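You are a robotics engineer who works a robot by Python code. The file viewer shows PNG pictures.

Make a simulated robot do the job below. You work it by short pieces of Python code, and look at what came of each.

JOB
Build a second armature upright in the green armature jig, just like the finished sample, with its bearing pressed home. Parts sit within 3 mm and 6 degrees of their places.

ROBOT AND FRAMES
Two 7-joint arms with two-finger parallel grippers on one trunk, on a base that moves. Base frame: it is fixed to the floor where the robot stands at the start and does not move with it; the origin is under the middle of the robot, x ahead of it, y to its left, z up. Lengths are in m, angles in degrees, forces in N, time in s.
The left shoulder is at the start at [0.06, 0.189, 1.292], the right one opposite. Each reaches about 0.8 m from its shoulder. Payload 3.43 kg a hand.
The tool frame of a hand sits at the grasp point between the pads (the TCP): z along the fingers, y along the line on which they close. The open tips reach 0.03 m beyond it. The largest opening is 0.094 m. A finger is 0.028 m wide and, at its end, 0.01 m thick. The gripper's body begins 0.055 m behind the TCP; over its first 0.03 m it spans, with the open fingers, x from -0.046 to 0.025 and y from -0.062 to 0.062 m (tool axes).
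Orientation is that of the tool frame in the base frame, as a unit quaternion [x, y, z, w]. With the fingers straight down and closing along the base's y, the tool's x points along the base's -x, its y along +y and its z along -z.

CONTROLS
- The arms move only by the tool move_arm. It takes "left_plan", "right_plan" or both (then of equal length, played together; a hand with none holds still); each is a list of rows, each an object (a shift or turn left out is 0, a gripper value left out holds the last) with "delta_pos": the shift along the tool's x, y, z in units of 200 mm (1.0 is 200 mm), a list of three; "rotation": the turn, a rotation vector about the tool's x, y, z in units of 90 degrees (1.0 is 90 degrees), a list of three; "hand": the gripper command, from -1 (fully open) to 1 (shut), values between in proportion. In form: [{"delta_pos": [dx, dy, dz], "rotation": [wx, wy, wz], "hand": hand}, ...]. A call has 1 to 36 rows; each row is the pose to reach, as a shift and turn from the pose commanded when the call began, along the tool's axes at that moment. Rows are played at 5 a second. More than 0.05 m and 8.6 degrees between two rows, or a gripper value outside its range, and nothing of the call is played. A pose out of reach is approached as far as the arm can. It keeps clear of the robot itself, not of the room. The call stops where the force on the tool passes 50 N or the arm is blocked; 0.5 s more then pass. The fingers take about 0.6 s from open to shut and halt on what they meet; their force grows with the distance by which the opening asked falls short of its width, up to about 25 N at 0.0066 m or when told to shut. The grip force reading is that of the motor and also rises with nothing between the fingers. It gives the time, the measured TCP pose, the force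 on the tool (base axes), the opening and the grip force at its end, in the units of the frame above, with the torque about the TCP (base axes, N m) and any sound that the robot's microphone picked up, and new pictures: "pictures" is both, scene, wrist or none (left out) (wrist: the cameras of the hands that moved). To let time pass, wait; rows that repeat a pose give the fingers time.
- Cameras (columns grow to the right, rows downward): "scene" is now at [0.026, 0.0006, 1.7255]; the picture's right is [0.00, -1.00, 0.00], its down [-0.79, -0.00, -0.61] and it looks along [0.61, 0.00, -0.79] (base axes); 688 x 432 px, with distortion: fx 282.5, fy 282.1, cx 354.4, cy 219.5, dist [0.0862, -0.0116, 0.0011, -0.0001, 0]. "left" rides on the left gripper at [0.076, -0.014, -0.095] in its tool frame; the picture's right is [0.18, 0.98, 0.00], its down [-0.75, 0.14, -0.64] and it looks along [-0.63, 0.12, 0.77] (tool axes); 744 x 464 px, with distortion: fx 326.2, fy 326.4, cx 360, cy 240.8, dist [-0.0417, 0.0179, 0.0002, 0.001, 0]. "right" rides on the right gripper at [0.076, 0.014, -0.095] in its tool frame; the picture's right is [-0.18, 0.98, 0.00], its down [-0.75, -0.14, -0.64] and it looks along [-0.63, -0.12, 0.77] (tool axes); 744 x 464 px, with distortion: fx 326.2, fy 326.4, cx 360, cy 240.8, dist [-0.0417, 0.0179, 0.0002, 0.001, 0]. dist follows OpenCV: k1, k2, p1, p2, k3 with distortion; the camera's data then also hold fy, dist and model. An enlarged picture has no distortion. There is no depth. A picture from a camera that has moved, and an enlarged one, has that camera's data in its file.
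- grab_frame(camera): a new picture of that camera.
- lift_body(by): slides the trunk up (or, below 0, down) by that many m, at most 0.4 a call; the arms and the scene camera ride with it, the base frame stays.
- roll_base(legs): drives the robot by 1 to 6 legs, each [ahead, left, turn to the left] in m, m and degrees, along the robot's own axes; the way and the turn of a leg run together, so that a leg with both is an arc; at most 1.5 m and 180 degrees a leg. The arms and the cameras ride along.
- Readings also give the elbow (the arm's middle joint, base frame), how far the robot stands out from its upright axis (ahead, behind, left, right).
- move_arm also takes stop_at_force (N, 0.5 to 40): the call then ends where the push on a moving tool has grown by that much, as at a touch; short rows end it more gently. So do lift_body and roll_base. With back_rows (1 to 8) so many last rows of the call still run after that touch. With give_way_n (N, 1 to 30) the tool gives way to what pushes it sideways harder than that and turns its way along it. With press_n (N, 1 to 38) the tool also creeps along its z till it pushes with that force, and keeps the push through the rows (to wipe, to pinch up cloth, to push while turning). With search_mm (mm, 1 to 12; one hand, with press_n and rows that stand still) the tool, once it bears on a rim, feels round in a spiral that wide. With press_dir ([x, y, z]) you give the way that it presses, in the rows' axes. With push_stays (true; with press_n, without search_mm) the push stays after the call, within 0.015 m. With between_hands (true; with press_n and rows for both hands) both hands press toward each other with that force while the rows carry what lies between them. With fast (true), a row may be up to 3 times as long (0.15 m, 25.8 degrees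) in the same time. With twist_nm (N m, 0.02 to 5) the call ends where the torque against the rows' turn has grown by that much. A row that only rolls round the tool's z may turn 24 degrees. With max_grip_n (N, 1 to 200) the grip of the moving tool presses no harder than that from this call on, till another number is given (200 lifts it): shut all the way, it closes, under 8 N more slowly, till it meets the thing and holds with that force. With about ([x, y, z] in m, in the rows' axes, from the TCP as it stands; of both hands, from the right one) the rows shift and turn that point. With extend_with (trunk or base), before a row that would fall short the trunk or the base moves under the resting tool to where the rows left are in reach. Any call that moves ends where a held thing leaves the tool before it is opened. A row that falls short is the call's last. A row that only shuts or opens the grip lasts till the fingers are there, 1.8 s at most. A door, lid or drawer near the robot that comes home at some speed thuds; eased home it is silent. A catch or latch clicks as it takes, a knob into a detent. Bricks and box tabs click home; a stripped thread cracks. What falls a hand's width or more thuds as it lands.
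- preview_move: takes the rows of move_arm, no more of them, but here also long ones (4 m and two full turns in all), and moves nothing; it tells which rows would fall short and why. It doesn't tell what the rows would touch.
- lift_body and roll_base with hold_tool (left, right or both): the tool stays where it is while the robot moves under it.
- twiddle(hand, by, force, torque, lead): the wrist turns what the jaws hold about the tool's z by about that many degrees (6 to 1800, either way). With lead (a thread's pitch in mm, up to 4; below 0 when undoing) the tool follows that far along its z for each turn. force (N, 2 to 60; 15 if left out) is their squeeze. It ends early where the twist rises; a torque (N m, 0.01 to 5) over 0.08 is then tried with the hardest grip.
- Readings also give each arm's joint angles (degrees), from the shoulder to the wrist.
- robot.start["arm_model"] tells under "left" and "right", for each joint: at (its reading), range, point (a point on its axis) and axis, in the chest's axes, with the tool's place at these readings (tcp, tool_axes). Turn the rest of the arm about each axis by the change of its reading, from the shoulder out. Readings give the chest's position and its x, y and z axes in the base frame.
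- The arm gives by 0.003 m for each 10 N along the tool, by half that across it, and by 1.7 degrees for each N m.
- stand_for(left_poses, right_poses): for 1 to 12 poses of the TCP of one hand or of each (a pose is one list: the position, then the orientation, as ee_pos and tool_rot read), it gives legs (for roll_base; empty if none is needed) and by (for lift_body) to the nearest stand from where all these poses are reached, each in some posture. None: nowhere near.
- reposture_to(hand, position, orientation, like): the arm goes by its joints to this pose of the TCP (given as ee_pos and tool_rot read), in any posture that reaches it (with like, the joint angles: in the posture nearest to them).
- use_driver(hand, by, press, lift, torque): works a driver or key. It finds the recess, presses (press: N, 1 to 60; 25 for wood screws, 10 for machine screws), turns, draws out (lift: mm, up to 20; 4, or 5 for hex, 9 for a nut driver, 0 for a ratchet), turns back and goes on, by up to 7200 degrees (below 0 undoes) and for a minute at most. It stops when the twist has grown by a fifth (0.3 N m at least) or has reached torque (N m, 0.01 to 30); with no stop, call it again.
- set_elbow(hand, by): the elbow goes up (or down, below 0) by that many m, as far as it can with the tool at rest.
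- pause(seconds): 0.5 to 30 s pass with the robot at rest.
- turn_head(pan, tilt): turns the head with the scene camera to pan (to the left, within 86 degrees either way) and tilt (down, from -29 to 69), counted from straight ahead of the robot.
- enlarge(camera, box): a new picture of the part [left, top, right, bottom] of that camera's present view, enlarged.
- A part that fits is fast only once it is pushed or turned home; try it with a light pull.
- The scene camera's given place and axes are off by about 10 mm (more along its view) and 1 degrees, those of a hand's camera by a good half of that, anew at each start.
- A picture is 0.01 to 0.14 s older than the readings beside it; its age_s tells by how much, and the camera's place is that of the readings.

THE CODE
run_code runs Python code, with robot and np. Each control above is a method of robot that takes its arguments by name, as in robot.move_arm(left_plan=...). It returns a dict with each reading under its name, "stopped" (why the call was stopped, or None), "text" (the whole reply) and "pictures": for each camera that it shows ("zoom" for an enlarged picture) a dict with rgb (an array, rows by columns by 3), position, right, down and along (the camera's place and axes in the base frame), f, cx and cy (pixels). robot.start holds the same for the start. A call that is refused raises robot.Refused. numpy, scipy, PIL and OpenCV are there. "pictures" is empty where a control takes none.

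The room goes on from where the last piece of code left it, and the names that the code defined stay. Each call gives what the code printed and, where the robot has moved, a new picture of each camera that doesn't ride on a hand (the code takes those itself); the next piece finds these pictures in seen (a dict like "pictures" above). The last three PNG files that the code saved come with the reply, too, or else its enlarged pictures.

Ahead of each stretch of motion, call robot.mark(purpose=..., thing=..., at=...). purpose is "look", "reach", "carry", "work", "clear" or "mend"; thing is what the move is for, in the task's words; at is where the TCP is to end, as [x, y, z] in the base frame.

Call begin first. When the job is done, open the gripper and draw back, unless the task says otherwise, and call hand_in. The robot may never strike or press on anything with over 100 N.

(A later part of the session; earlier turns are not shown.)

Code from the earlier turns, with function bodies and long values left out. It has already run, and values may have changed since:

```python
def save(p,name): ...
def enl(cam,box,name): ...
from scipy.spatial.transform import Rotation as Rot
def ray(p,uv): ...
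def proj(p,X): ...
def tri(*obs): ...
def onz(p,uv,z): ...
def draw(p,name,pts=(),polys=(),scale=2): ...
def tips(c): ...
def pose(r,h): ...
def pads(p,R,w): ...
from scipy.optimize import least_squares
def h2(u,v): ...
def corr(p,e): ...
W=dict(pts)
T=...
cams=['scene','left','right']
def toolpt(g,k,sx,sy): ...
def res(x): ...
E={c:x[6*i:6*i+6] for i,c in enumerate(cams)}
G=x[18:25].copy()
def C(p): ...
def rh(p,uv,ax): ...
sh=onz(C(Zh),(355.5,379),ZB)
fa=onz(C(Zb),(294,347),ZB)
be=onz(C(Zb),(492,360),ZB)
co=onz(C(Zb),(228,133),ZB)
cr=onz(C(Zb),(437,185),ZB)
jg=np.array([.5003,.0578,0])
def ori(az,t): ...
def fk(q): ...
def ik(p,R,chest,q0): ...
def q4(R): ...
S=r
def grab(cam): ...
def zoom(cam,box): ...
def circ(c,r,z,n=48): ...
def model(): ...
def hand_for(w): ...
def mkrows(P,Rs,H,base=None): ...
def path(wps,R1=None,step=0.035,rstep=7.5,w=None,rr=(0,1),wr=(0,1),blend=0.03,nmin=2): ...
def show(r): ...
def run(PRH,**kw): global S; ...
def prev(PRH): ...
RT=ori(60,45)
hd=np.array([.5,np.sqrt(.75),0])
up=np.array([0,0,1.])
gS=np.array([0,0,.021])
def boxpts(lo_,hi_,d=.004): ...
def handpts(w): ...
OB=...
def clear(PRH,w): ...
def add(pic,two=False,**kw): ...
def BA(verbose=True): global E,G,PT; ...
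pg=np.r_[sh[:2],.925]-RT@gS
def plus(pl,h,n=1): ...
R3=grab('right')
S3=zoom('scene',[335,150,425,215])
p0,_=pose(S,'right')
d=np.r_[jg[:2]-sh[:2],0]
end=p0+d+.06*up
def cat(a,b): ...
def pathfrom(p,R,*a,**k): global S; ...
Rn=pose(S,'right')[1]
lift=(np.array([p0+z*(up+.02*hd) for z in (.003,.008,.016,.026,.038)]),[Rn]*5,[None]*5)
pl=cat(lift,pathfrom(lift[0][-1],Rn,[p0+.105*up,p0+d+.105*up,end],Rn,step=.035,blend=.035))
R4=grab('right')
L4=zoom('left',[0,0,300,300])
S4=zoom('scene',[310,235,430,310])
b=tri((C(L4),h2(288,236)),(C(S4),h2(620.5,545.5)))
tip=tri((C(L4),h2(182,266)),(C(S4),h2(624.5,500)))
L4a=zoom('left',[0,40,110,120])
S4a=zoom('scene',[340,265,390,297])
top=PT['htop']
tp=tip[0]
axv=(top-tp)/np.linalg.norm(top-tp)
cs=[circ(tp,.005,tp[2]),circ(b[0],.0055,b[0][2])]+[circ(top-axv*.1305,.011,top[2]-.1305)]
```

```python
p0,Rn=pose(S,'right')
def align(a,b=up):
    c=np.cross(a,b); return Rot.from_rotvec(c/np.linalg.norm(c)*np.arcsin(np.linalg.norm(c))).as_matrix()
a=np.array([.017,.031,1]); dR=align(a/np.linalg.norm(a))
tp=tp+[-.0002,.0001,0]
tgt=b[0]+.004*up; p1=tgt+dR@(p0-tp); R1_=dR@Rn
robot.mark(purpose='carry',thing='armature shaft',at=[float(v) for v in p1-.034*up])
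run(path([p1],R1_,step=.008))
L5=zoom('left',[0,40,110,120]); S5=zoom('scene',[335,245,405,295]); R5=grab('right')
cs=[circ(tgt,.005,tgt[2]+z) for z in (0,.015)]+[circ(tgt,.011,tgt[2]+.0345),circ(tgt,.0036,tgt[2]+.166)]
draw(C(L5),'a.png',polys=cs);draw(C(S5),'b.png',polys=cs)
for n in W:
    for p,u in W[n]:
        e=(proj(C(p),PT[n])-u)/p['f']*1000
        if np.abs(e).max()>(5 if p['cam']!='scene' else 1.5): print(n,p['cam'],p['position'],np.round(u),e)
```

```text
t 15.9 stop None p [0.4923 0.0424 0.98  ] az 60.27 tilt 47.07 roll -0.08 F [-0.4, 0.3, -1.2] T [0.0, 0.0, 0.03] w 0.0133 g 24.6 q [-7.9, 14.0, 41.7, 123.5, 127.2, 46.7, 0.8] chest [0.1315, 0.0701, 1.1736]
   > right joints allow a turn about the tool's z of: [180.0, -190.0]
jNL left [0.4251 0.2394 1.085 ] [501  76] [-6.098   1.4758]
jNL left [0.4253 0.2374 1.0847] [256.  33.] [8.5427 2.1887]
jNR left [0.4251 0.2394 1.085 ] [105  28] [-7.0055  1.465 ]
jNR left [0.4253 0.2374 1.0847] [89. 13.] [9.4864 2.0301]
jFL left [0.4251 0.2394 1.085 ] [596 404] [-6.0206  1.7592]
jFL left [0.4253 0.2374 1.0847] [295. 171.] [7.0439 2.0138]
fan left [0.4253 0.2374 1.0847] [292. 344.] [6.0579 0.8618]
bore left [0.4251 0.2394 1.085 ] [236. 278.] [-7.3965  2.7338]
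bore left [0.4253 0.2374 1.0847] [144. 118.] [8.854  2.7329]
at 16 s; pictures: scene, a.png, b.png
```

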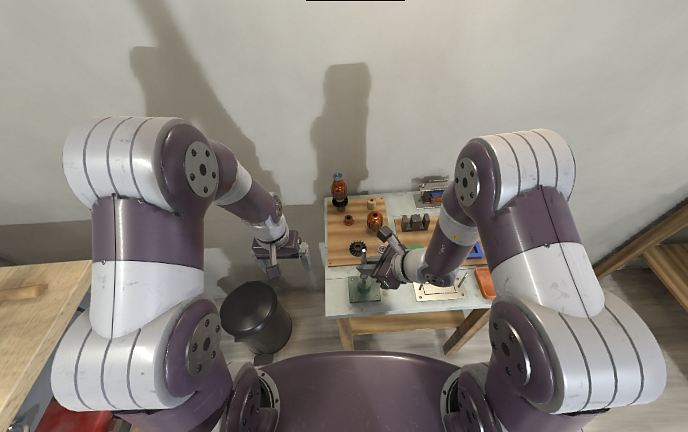

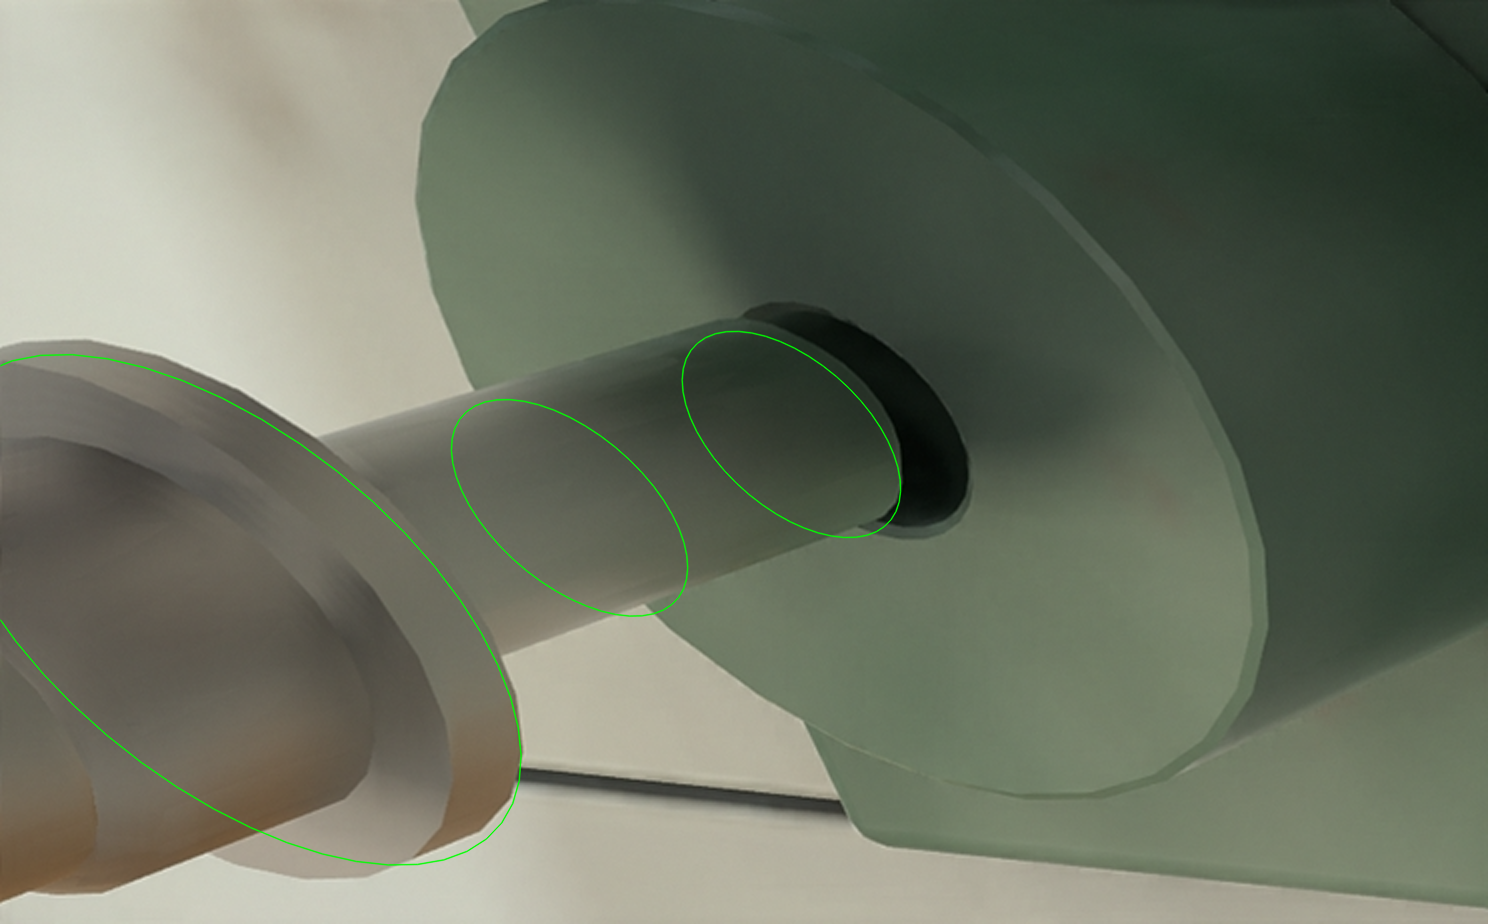

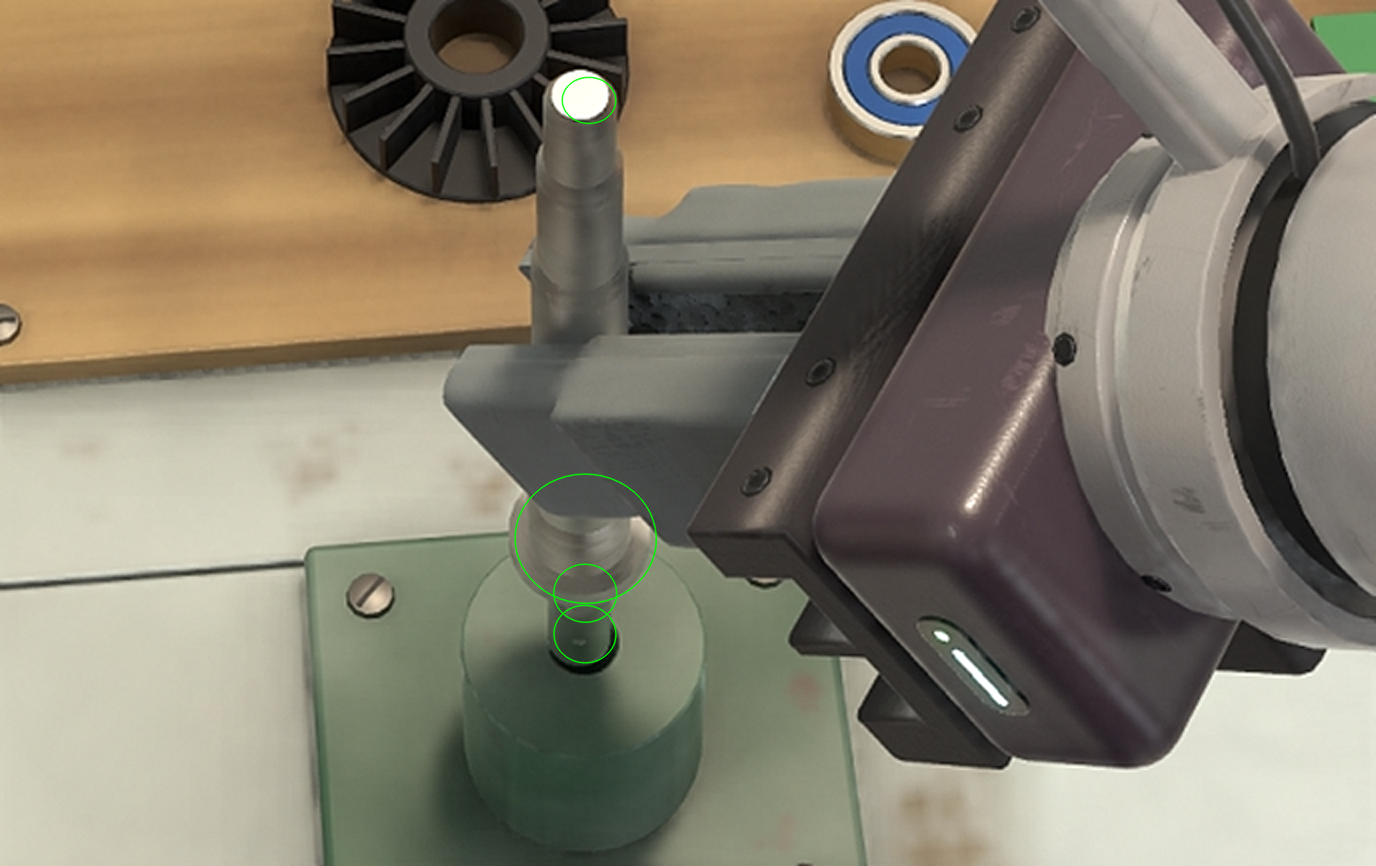

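```python
p0,Rn=pose(S,'right'); c=np.array([.0002,-.0007,0])
zs=[.002,.006,.011,.016,.021,.026,.030,.033,.035,.037,.039]
run((np.array([p0+c-z*up for z in zs]),[Rn]*len(zs),[None]*len(zs)),stop_at_force=5)
print(pose(S,'right')[0]-p0, S['left_ee_pos'],S['robot x, y, heading'])
L6=zoom('left',[0,20,160,140]); S6=zoom('scene',[335,250,405,300])
draw(C(L6),'a.png',scale=1);draw(C(S6),'b.png',scale=1)
```

```text
t 18.4 stop None p [0.4926 0.0421 0.9404] az 60.27 tilt 47.07 roll -0.08 F [-0.8, 0.5, -1.2] T [-0.05, 0.03, 0.01] w 0.0133 g 25.1 q [-7.8, 20.5, 46.7, 117.3, 130.8, 50.0, -4.7] chest [0.1317, 0.0701, 1.1736]
   > right joints allow a turn about the tool's z of: [180.0, -190.0]
[ 0.0003 -0.0003 -0.0396] [0.5017, 0.2524, 0.9888] [0.1311, 0.0695, -0.0]
at 18 s; pictures: scene, a.png, b.png
```

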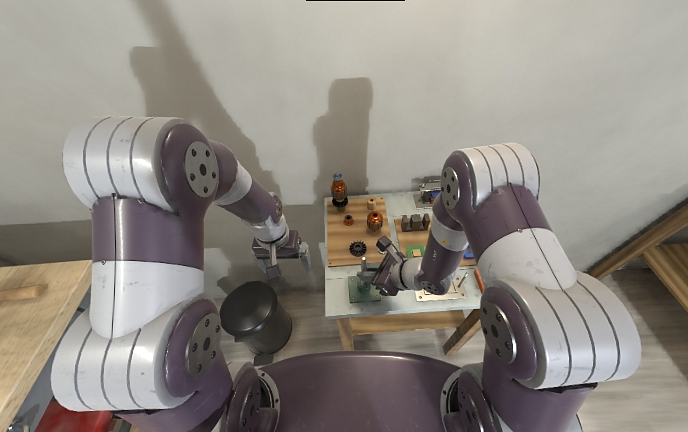

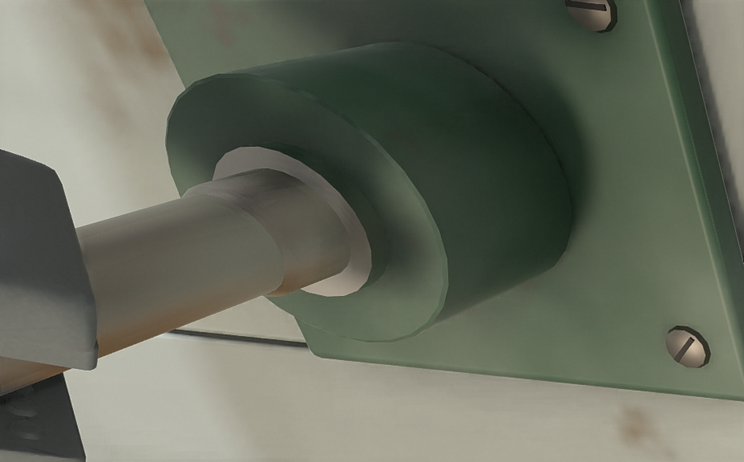

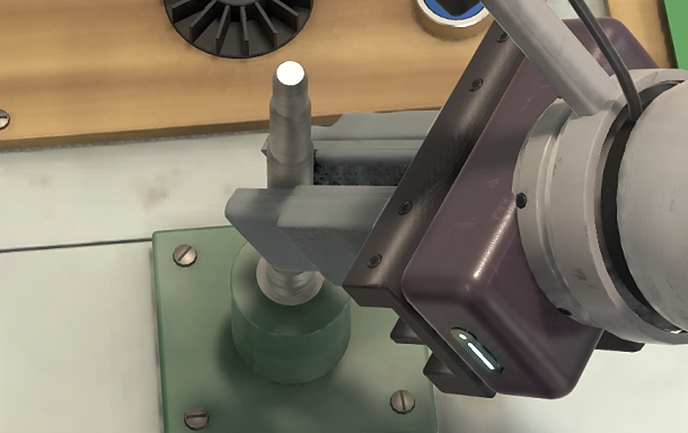

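```python
def down(zs,c=(0,0,0),**kw):
    p0,Rn=pose(S,'right')
    run((np.array([p0+np.array(c)-z*up for z in zs]),[Rn]*len(zs),[None]*len(zs)),**kw); print('moved',(pose(S,'right')[0]-p0)*1000)
down([.0012,.0024,.0036,.0048],stop_at_force=3)
L6=zoom('left',[0,20,160,140]); draw(C(L6),'a.png',scale=1)
```

```text
t 19.4 stop stopped in row 2 (right hand): the force on the tool changed by as much as was asked; the commanded pose now lies on the row's line, as far along as the tool got p [0.4925 0.0422 0.9404] az 60.25 tilt 47.16 roll -0.03 F [0.0, 0.3, -0.9] T [-0.03, 0.01, -0.02] w 0.0133 g 24.6 q [-7.9, 20.4, 46.8, 117.3, 130.9, 50.0, -4.7] chest [0.1317, 0.07, 1.1736]
   > right joints allow a turn about the tool's z of: [180.0, -190.0]
   > stopped in row 2 (right hand): the force on the tool changed by as much as was asked; the commanded pose now lies on the row's line, as far along as the tool got
moved [-0.1  0.1  0. ]
at 19 s; pictures: scene, a.png
```

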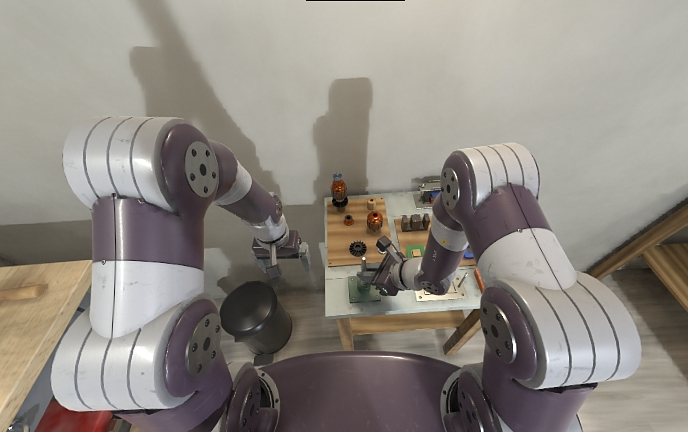

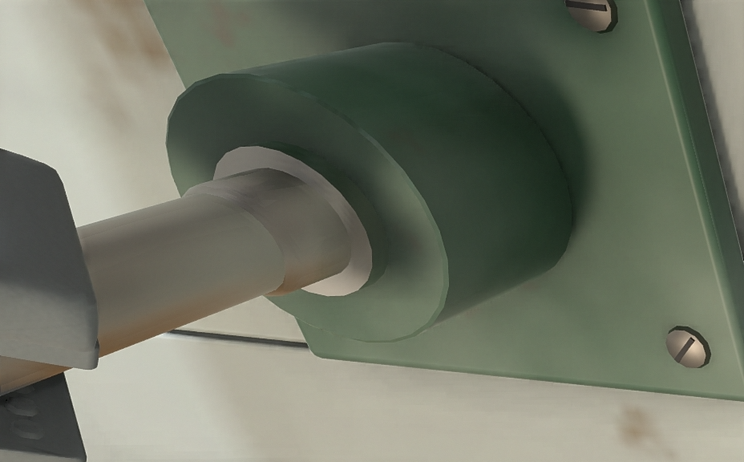

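```python
PJ=pose(S,'right'); R6=grab('right')
def angs(pic,uvs,c,z,per,two=True):
    c=onz(C(pic),h2(*c) if two else c,z)[:2] if len(c)==2 and c[0]>5 else np.array(c[:2])
    X=np.array([onz(C(pic),h2(*u) if two else u,z) for u in uvs])[:,:2]-c
    a=np.degrees(np.arctan2(X[:,1],X[:,0])); print('r',(np.hypot(*X.T)*1000).round(1),'a',a.round(1),'phase',np.degrees(np.angle(np.exp(2j*np.pi*a/per).mean()))*per/360)
angs(S4,[(539,62),(576,64),(609,79),(634,103),(648,134),(503,72),(473,94),(455,121)],(547,142),.840,22.5)
A=zoom('scene',[310,165,370,212]);B=zoom('scene',[335,205,395,260]);Cc=zoom('right',[430,0,744,260])
draw(C(A),'a.png');draw(C(B),'b.png');draw(C(Cc),'c.png')
```

```text
r [26.6 27.  27.  27.4 28.1 26.3 26.2 26.6] a [  4.5 -17.9 -40.5 -63.1 -85.5  27.8  52.1  74.1] phase 5.188686137121902
at 19 s; pictures: a.png, b.png, c.png
```

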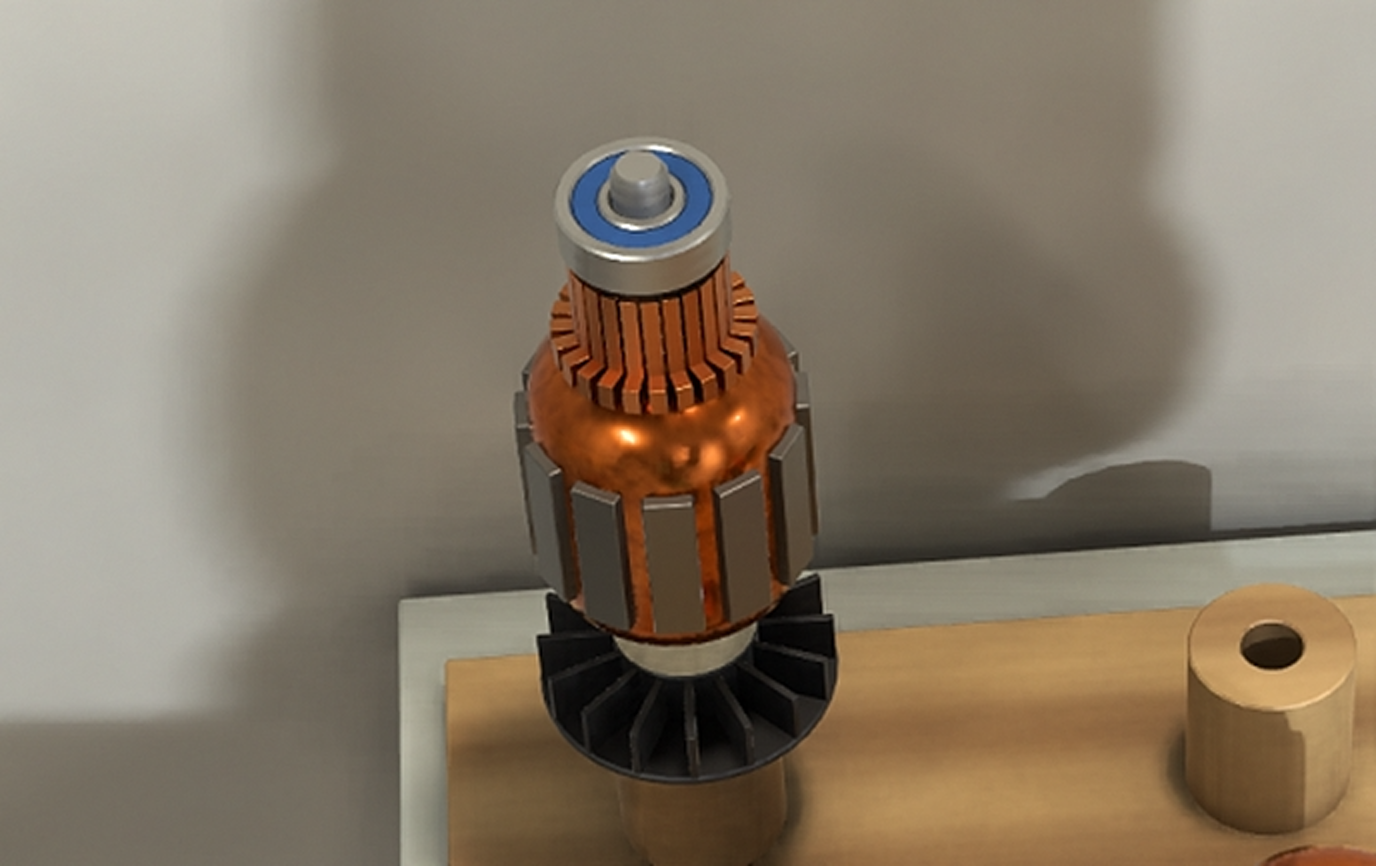

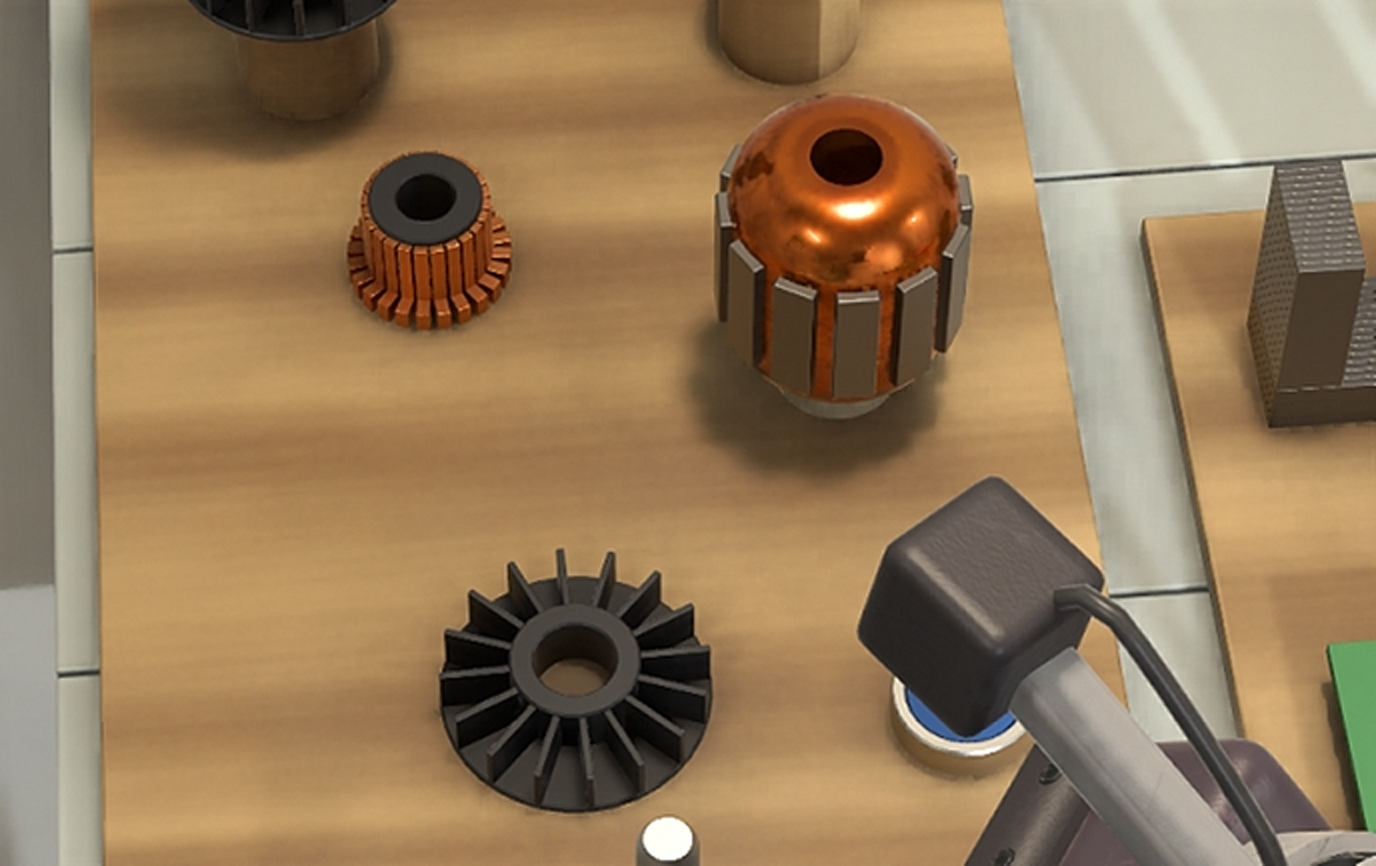

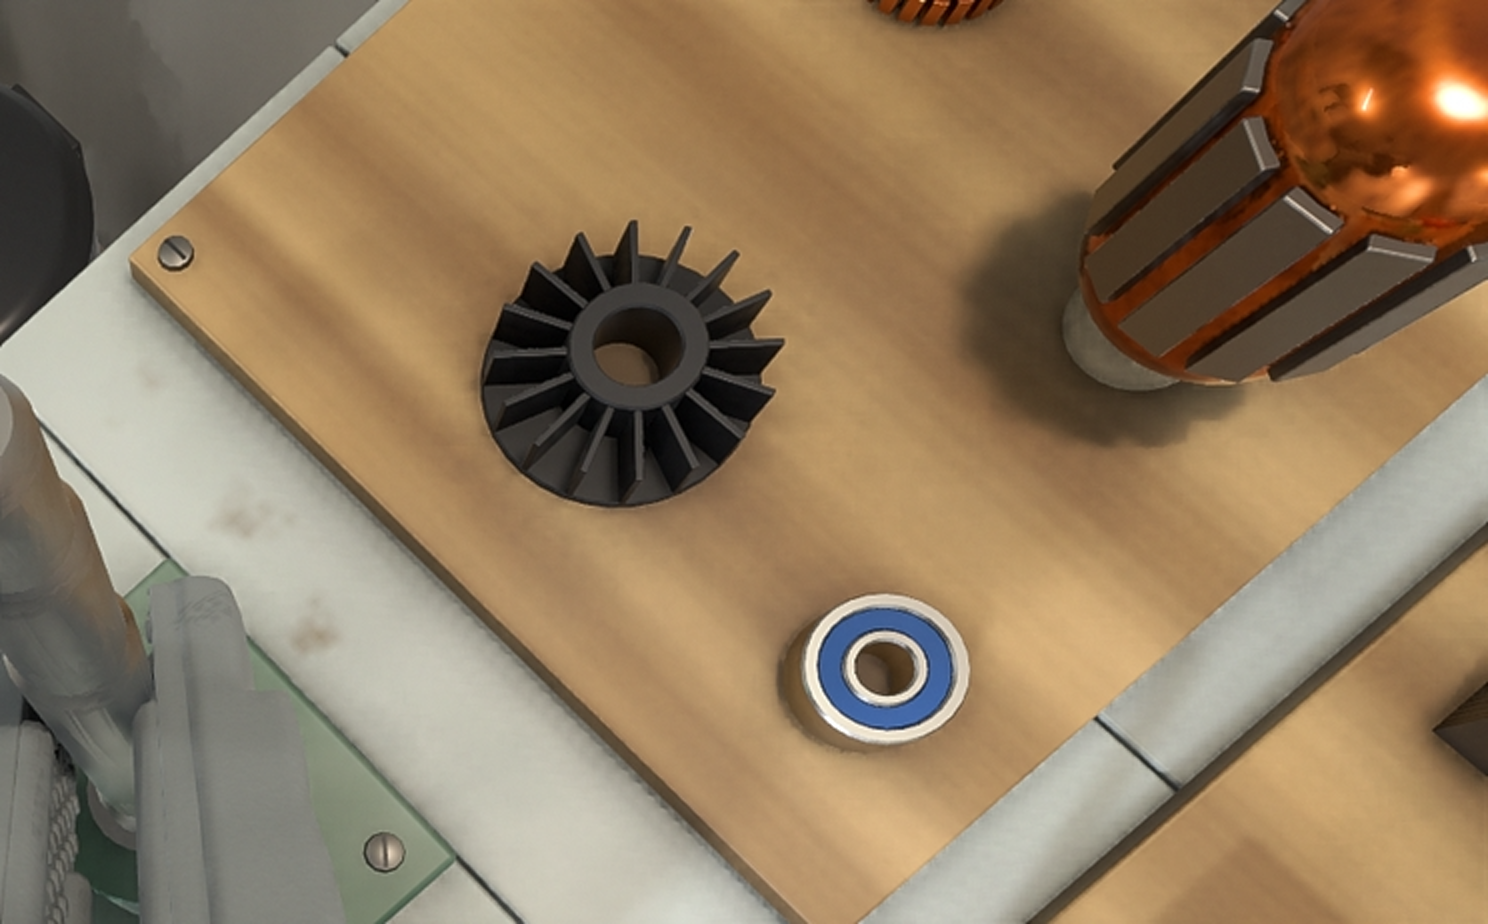

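```python
import inspect
add(Cc,True,bNL=(175,252),fan=(638,345),bear=(885,668),jFR=(384,851))
add(B,True,fan=(576,659),comm=(425,197),core=(846,157))
def BA():
    global E,G,PT
    names=list(W); key=lambda p:(p['cam'],)+tuple(np.round(p['position'],4))
    views=sorted({key(p) for n in names for p,_ in W[n]}); nv=len(views); vi={k:i for i,k in enumerate(views)}
    def res(x):
        E={c:x[6*i:6*i+6] for i,c in enumerate(cams)}; g=x[18:25]; V=x[25:25+6*nv].reshape(-1,6); X=x[25+6*nv:].reshape(-1,3); r=[]; cache={}
        for c in cams:
            s=1 if c=='scene' else .55
            r+=list(E[c][:3]/(s*np.array([.008,.008,.012])))+list(E[c][3:]/(s*.014))
        r+=[(g[0]-.013)/.001,(g[1]-.047)/.0007,(g[2]-.03)/.001,(g[3]-.025)/.003]
        r+=list((V/np.array([.0009]*3+[.0015]*3)).ravel())
        for pic,P,k,sx,sy,uv in T:
            sig=(0.0025 if pic['cam']!='scene' else .002)*pic['f']
            if ('t',id(pic)) not in cache: cache['t',id(pic)]=corr(pic,E[pic['cam']])
            r+=list((proj(cache['t',id(pic)],P[0]+P[1]@toolpt(g,k,sx,sy))-uv)/sig)
        for n,Xi in zip(names,X):
            for pic,uv in W[n]:
                sig=(0.0015 if pic['cam']!='scene' else .0005)*pic['f']
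                if id(pic) not in cache: cache[id(pic)]=corr(pic,E[pic['cam']]+V[vi[key(pic)]])
                r+=list((proj(cache[id(pic)],Xi)-uv)/sig)
        d=dict(zip(names,X))
        for grp in (['jNL','jNR','jFL','jFR'],['kNL','kFL','kNR','kFR'],['cNL','cNR'],['bNL','tNL']):
            for a in grp[1:]: r.append((d[a][2]-d[grp[0]][2])/.0005)
        return np.array(r)
    x0=np.r_[np.concatenate([E[c] for c in cams]),G,np.zeros(6*nv),np.concatenate([tri(*[(C(p),u) for p,u in W[n]])[0] for n in names])]
    s=least_squares(res,x0,x_scale=.001,max_nfev=6); x=s.x; sd=np.sqrt(np.diag(np.linalg.inv(s.jac.T@s.jac)))
    E={c:x[6*i:6*i+6] for i,c in enumerate(cams)}; G=x[18:25].copy(); PT=dict(zip(names,x[25+6*nv:].reshape(-1,3)))
    for i,c in enumerate(cams): print(c,E[c][:3]*1000,np.degrees(E[c][3:]),'sd',sd[6*i:6*i+3]*1000)
    print(G,'rms',np.sqrt(np.mean(s.fun**2)),np.abs(s.fun).max())
    for k,v in zip(views,x[25:25+6*nv].reshape(-1,6)): print(k[0],np.array(k[1:]),(v[:3]*1000).round(2),np.degrees(v[3:]).round(2))
    for n,q in zip(names,sd[25+6*nv:].reshape(-1,3)): print(n,PT[n],(q*1000).round(1))
BA()
ZB=.826
jg[:2]=PT['bore'][:2]; fa[:2]=PT['fan'][:2]; be[:2]=PT['bear'][:2]; co[:2]=PT['comm'][:2]; cr[:2]=PT['core'][:2]
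OB['shaft']=[(jg,.007,.86,.955),(jg,.006,.955,1.001)]
cn=np.array([-.0136,0,.0297])
RF=ori(60.5,45); pf=np.r_[fa[:2],ZB+.0015]-RF@cn
p0,Rn=pose(S,'right')
pre=pf+.022*up
pl=cat((np.array([p0]),[Rn],[hand_for(.036)]),path([p0-.045*hd,pre-.02*hd+.045*up,pre],RF,step=.028,w=.074,wr=(.45,1),blend=.022))
clear(pl,.036); clear((pl[0][7:],pl[1][7:]),.074); clear(([pf],[RF]),.074); print(pl[0],pl[2])
clear(([np.r_[jg[:2],.872]-RF@cn],[RF]),.055)
```

```text
scene [ 3.8207 -1.2306 -0.7348] [-0.134  -0.9716  0.9525] sd [1.7561 1.6318 1.6753]
left [-4.4419 -5.6266 -1.0596] [ 0.091  -0.7125  0.0798] sd [0.25   0.5537 1.1822]
right [-0.2991  1.1367 -4.8873] [-0.0178 -0.0823 -0.0316] sd [0.1966 0.5448 1.1864]
[ 0.0136  0.0473  0.0301  0.0239  0.0393  0.0215 -0.0625] rms 0.4023917937332985 1.642084159577185
left [0.2955 0.168  1.2048] [-0.42  0.06  0.53] [ 0.01 -0.03 -0.  ]
left [0.4251 0.2394 1.085 ] [-1.14  0.36 -0.16] [ 0.02 -0.01 -0.04]
left [0.4253 0.2374 1.0847] [1.23 0.2  0.24] [-0.03  0.02  0.02]
right [ 0.2618 -0.0788  1.2393] [-0.43 -0.59  0.19] [ 0.04 -0.06  0.04]
right [ 0.392  -0.0088  1.1196] [ 0.24 -0.14 -0.46] [-0.01  0.05 -0.03]
right [0.4955 0.02   1.0604] [-0.05 -0.5  -0.17] [ 0.02  0.   -0.  ]
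right [0.4989 0.0261 1.1214] [0.   0.36 0.18] [-0.03 -0.01  0.06]
right [ 0.7853 -0.0446  1.0854] [-0.26  0.66 -0.03] [-0.05 -0.02 -0.03]
right [ 0.8068 -0.0076  1.0596] [ 0.23 -0.52 -0.24] [ 0.02  0.01 -0.07]
scene [0.026  0.0006 1.7255] [-0.14 -0.04 -0.29] [-0.01 -0.02 -0.01]
scene [0.1554 0.0707 1.6061] [-0.06  0.02  0.19] [-0.    0.01  0.  ]
scene [0.1557 0.0705 1.6084] [0.05 0.09 0.13] [ 0.   -0.01  0.01]
scene [0.1561 0.0704 1.6085] [-0.08  0.   -0.14] [-0.   -0.01  0.02]
jNL [0.4701 0.0891 0.8283] [0.6 0.5 1.3]
jNR [0.475  0.0211 0.8282] [0.6 0.5 1.3]
jFL [0.528  0.0933 0.8284] [0.6 0.5 1.3]
jFR [0.5328 0.0254 0.8284] [0.6 0.5 1.3]
bNL [0.5823 0.1604 0.8261] [0.6 0.5 1.3]
bear [ 0.6282 -0.0051  0.8342] [0.7 0.5 1.4]
comm [0.7446 0.1055 0.8504] [0.6 0.6 1.3]
fan [0.6341 0.0743 0.8391] [0.6 0.5 1.2]
tNL [ 0.5688 -0.0737  0.8261] [0.8 0.7 1.3]
kNL [ 0.474  -0.1024  0.8229] [0.8 0.6 1.7]
kFL [ 0.5218 -0.099   0.823 ] [0.8 0.6 1.7]
kNR [ 0.4823 -0.2222  0.8228] [0.9 1.  1.7]
kFR [ 0.5304 -0.219   0.8229] [1.  1.  1.7]
cNL [0.4251 0.1663 0.8169] [0.8 0.7 2. ]
cNR [ 0.4667 -0.4215  0.8169] [1.3 1.5 2. ]
bore [0.5015 0.0572 0.8652] [0.6 0.4 1.3]
stop [0.8093 0.0244 0.9983] [0.7 0.7 1.3]
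collar [0.81   0.0236 0.8686] [0.8 0.7 1.7]
core [0.7151 0.0173 0.9001] [0.9 0.6 1.5]
satop [0.8048 0.1344 0.9949] [10.7  1.6 10.2]
htop [0.5036 0.0618 1.0583] [0.6 0.6 1.4]
{('shaft', 'fing'): -2.7, ('shaft', 'body'): 16.3, ('fan', 'fing'): 9.0, ('board', 'fing'): 23.0}
{('shaft', 'fing'): 24.8, ('shaft', 'body'): 28.9, ('core', 'fing'): 19.0, ('fan', 'fing'): 12.7, ('board', 'fing'): 23.0}
{('core', 'fing'): 19.0, ('fan', 'fing'): 9.0, ('board', 'fing'): 1.0, ('core', 'body'): 30.0, ('bear', 'body'): 27.5}
[[0.4925 0.0422 0.9404]
 [0.4883 0.0349 0.9404]
 [0.4799 0.0202 0.9404]
 [0.4913 0.0095 0.9382]
 [0.5156 0.0167 0.9357]
 [0.5398 0.0238 0.9332]
 [0.564  0.0309 0.9307]
 [0.5882 0.0381 0.9282]
 [0.6114 0.0459 0.9228]
 [0.6233 0.0554 0.9033]
 [0.6268 0.0614 0.8878]
 [0.6285 0.0643 0.8801]] [0.23404255319148937, None, None, None, None, None, -0.5744680851063828, -0.5744680851063828, -0.5744680851063828, -0.5744680851063828, -0.5744680851063828, -0.5744680851063828]
{('jig', 'fing'): 8.3, ('shaft', 'fing'): 20.5, ('shaft', 'body'): 26.0, ('shaft', 'cam'): 22.4}
at 19 s; pictures: none, as the robot has not moved
```

```python
ZB=.8253; cn=np.array([-.0136,0,.030]); pf=np.r_[fa[:2],ZB+.0015]-RF@cn; pre=pf+.022*up
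def dense(pl,k=4):
    P=[];Rs=[]
    for a,b,R in zip(pl[0],pl[0][1:],pl[1]):
        for t in np.arange(k)/k: P.append(a+(b-a)*t); Rs.append(R)
    return P+[pl[0][-1]],Rs+[pl[1][-1]]
fl=lambda v:[round(float(x),4) for x in v]
p0,Rn=pose(S,'right'); back=p0-.055*hd+.005*up
pl=cat((np.array([p0]),[Rn],[hand_for(.038)]),path([back],Rn,step=.022))
if clear(dense(pl),.038)>.008:
    robot.mark(purpose='clear',thing='armature shaft',at=fl(back)); run(pl)
    pl=path([pre-.03*hd+.045*up,pre],RF,step=.03,w=.074,wr=(.35,1),blend=.03)
    if min(clear(dense(pl),.038),clear(dense((pl[0][3:],pl[1][3:])),.074))>.008:
        robot.mark(purpose='reach',thing='fan',at=fl(pf)); run(pl)
        R7=grab('right'); S7=zoom('scene',[325,215,425,305])
        cs=[circ(fa,.0275,ZB+.001),circ(fa,.008,.8391),circ(jg,.004,1.0)]
        draw(C(R7),'a.png',polys=cs);draw(C(S7),'b.png',polys=cs)
```

```text
{('shaft', 'fing'): 11.6}
t 21.0 stop None p [ 0.4633 -0.0047  0.9453] az 60.27 tilt 47.07 roll -0.08 F [0.6, 0.5, 0.0] T [-0.02, 0.01, -0.02] w 0.0384 g 0.0 q [4.9, 17.4, 48.9, 122.7, 121.9, 51.5, -10.5] chest [0.1314, 0.0698, 1.1736]
   > right joints allow a turn about the tool's z of: [190.0, -180.0]
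{('shaft', 'fing'): -0.7, ('shaft', 'body'): 23.1, ('fan', 'fing'): 8.5, ('board', 'fing'): 23.2}
{('shaft', 'fing'): -1.2, ('shaft', 'body'): 23.1, ('core', 'fing'): 19.0, ('fan', 'fing'): 12.4, ('board', 'fing'): 23.2}
at 21 s; pictures: scene
```

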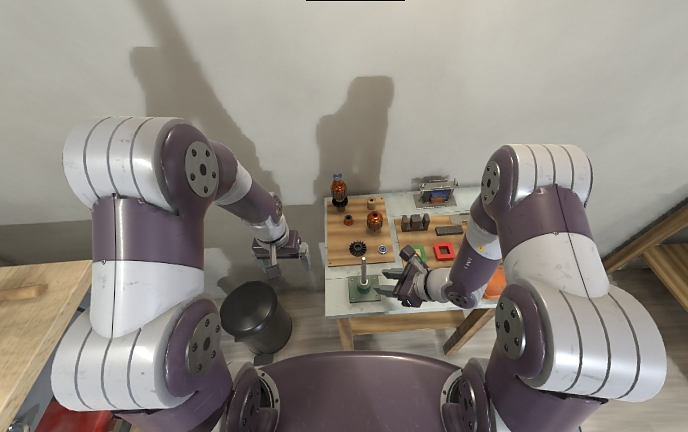

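```python
pl=path([[.535,-.02,.943],pre-.02*hd+.04*up,pre],RF,step=.03,w=.074,wr=(.5,1),blend=.04)
k=[h is not None for h in pl[2]].index(True)
if min(clear(dense(pl),.038),clear(dense((pl[0][k-1:],pl[1][k-1:])),.074))>.008:
    robot.mark(purpose='reach',thing='fan',at=fl(pf)); run(pl)
    R7=grab('right'); S7=zoom('scene',[325,215,425,305])
    cs=[circ(fa,.0275,ZB+.001),circ(fa,.008,.8391),circ(jg,.004,1.0)]
    draw(C(R7),'a.png',polys=cs);draw(C(S7),'b.png',polys=cs)
```

```text
{('shaft', 'fing'): 21.7, ('fan', 'fing'): 8.5, ('board', 'fing'): 23.2}
{('shaft', 'fing'): 15.6, ('core', 'fing'): 19.0, ('fan', 'fing'): 12.4, ('board', 'fing'): 23.2}
t 23.4 stop None p [0.6303 0.0649 0.8801] az 60.19 tilt 45.02 roll -0.02 F [-0.2, 0.5, -0.4] T [0.0, 0.01, -0.03] w 0.0744 g 0.0 q [-8.8, 46.1, 32.4, 88.6, 116.1, 38.1, 16.4] chest [0.1317, 0.0709, 1.1746]
   > right joints allow a turn about the tool's z of: [160.0, -220.0]
at 23 s; pictures: scene, a.png, b.png
```

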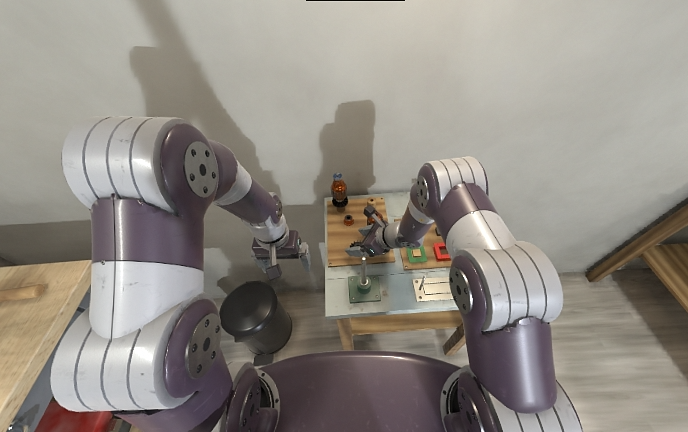

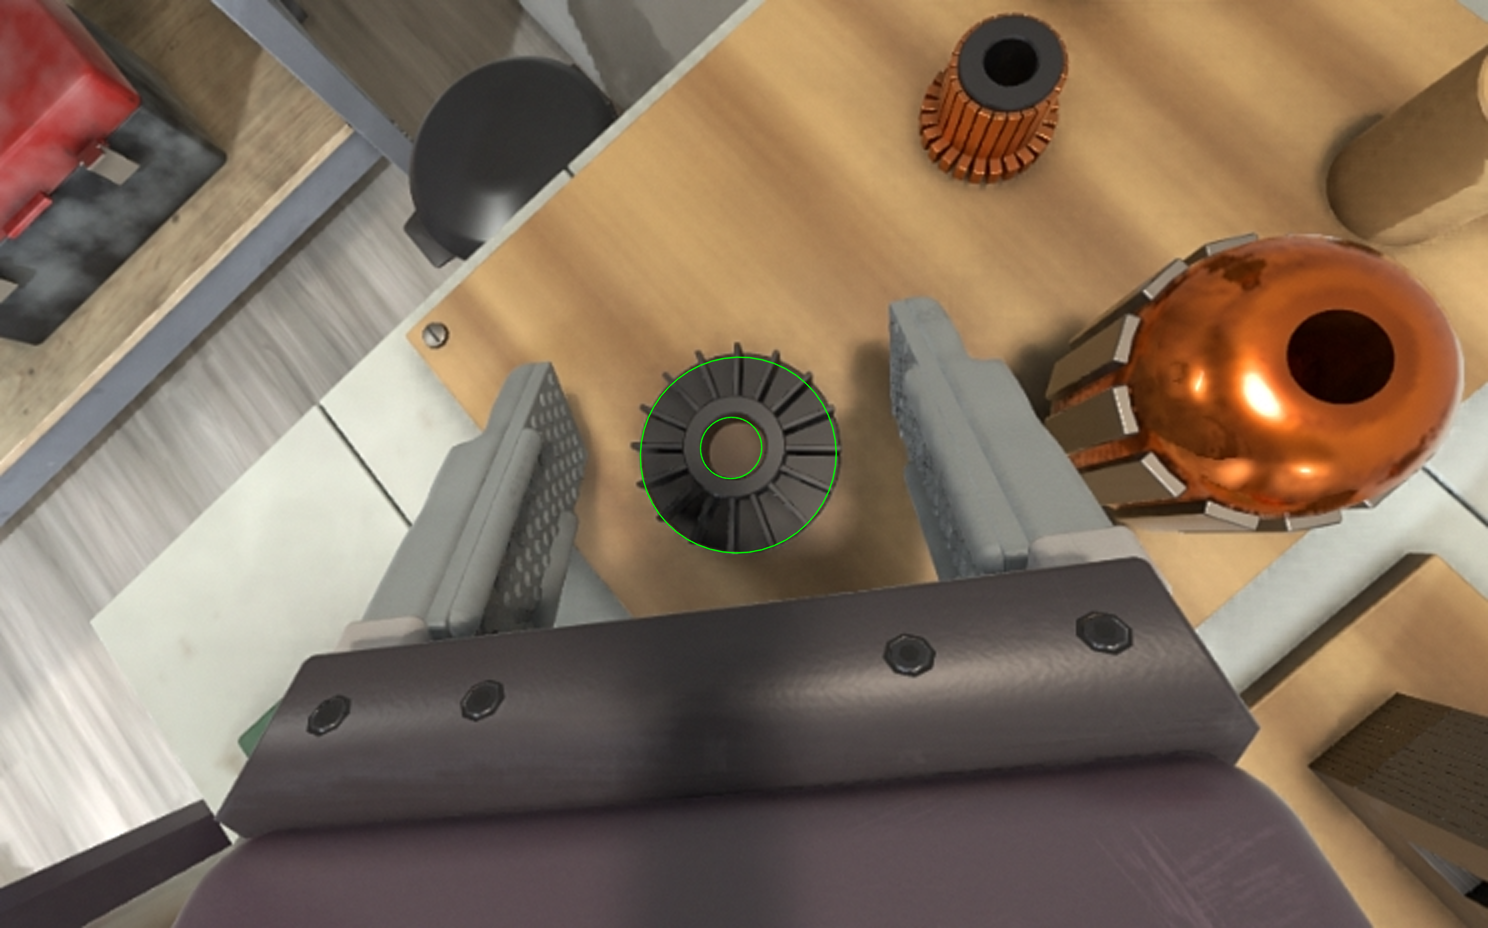

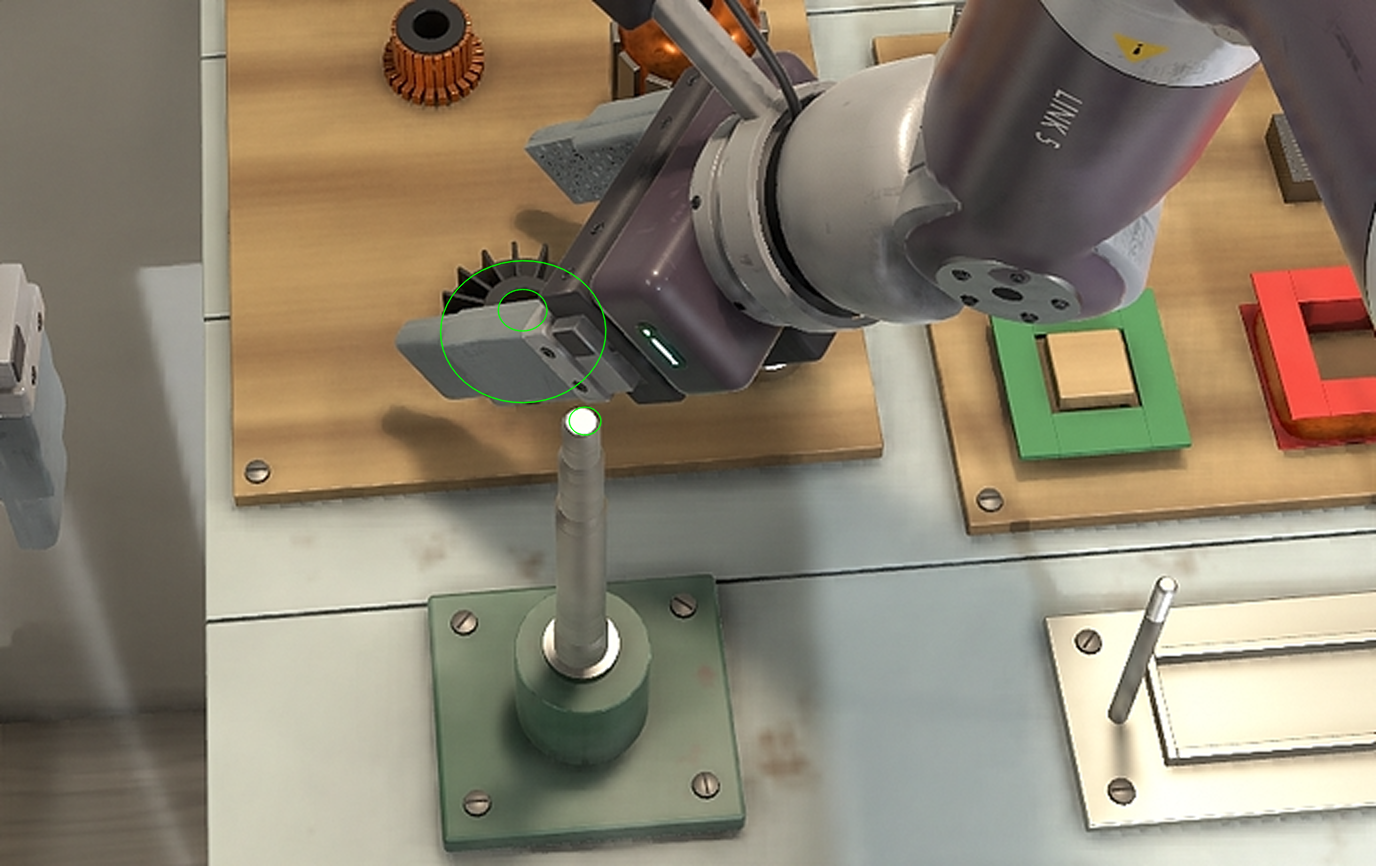

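```python
add(R7,True,fan=(734,446),comm=(1010,62),core=(1340,357),bNL=(435,335))
f_=onz(C(R7),h2(734,446),.8391); print(f_)
pf=np.r_[f_[:2],ZB+.0012]-RF@cn
pl=path([pf],RF,step=.008,w=.066)
run(pl,stop_at_force=4)
if not S['stopped']:
    p0,Rn=pose(S,'right'); run(([p0],[Rn],[1.0]))
R8=zoom('right',[240,130,500,300]); L8=zoom('left',[40,130,300,300])
draw(C(R8),'a.png');draw(C(L8),'b.png')
```

```text
[0.635  0.074  0.8391]
t 24.6 stop None p [0.6297 0.0631 0.858 ] az 60.49 tilt 44.97 roll -0.06 F [-1.1, 0.6, 3.9] T [0.02, -0.1, 0.02] w 0.066 g 0.0 q [-8.6, 49.6, 33.3, 85.6, 117.3, 38.8, 14.4] chest [0.1315, 0.0707, 1.1746]
   > right joints allow a turn about the tool's z of: [160.0, -220.0]
t 25.7 stop None p [0.6292 0.0628 0.858 ] az 60.44 tilt 45.15 roll 0.04 F [0.0, -0.3, 3.6] T [-0.01, 0.0, -0.03] w 0.0522 g 24.9 q [-8.5, 49.5, 33.6, 85.6, 117.6, 39.1, 14.1] chest [0.1314, 0.0707, 1.1746]
   > right joints allow a turn about the tool's z of: [160.0, -220.0]
at 26 s; pictures: scene, a.png, b.png
```

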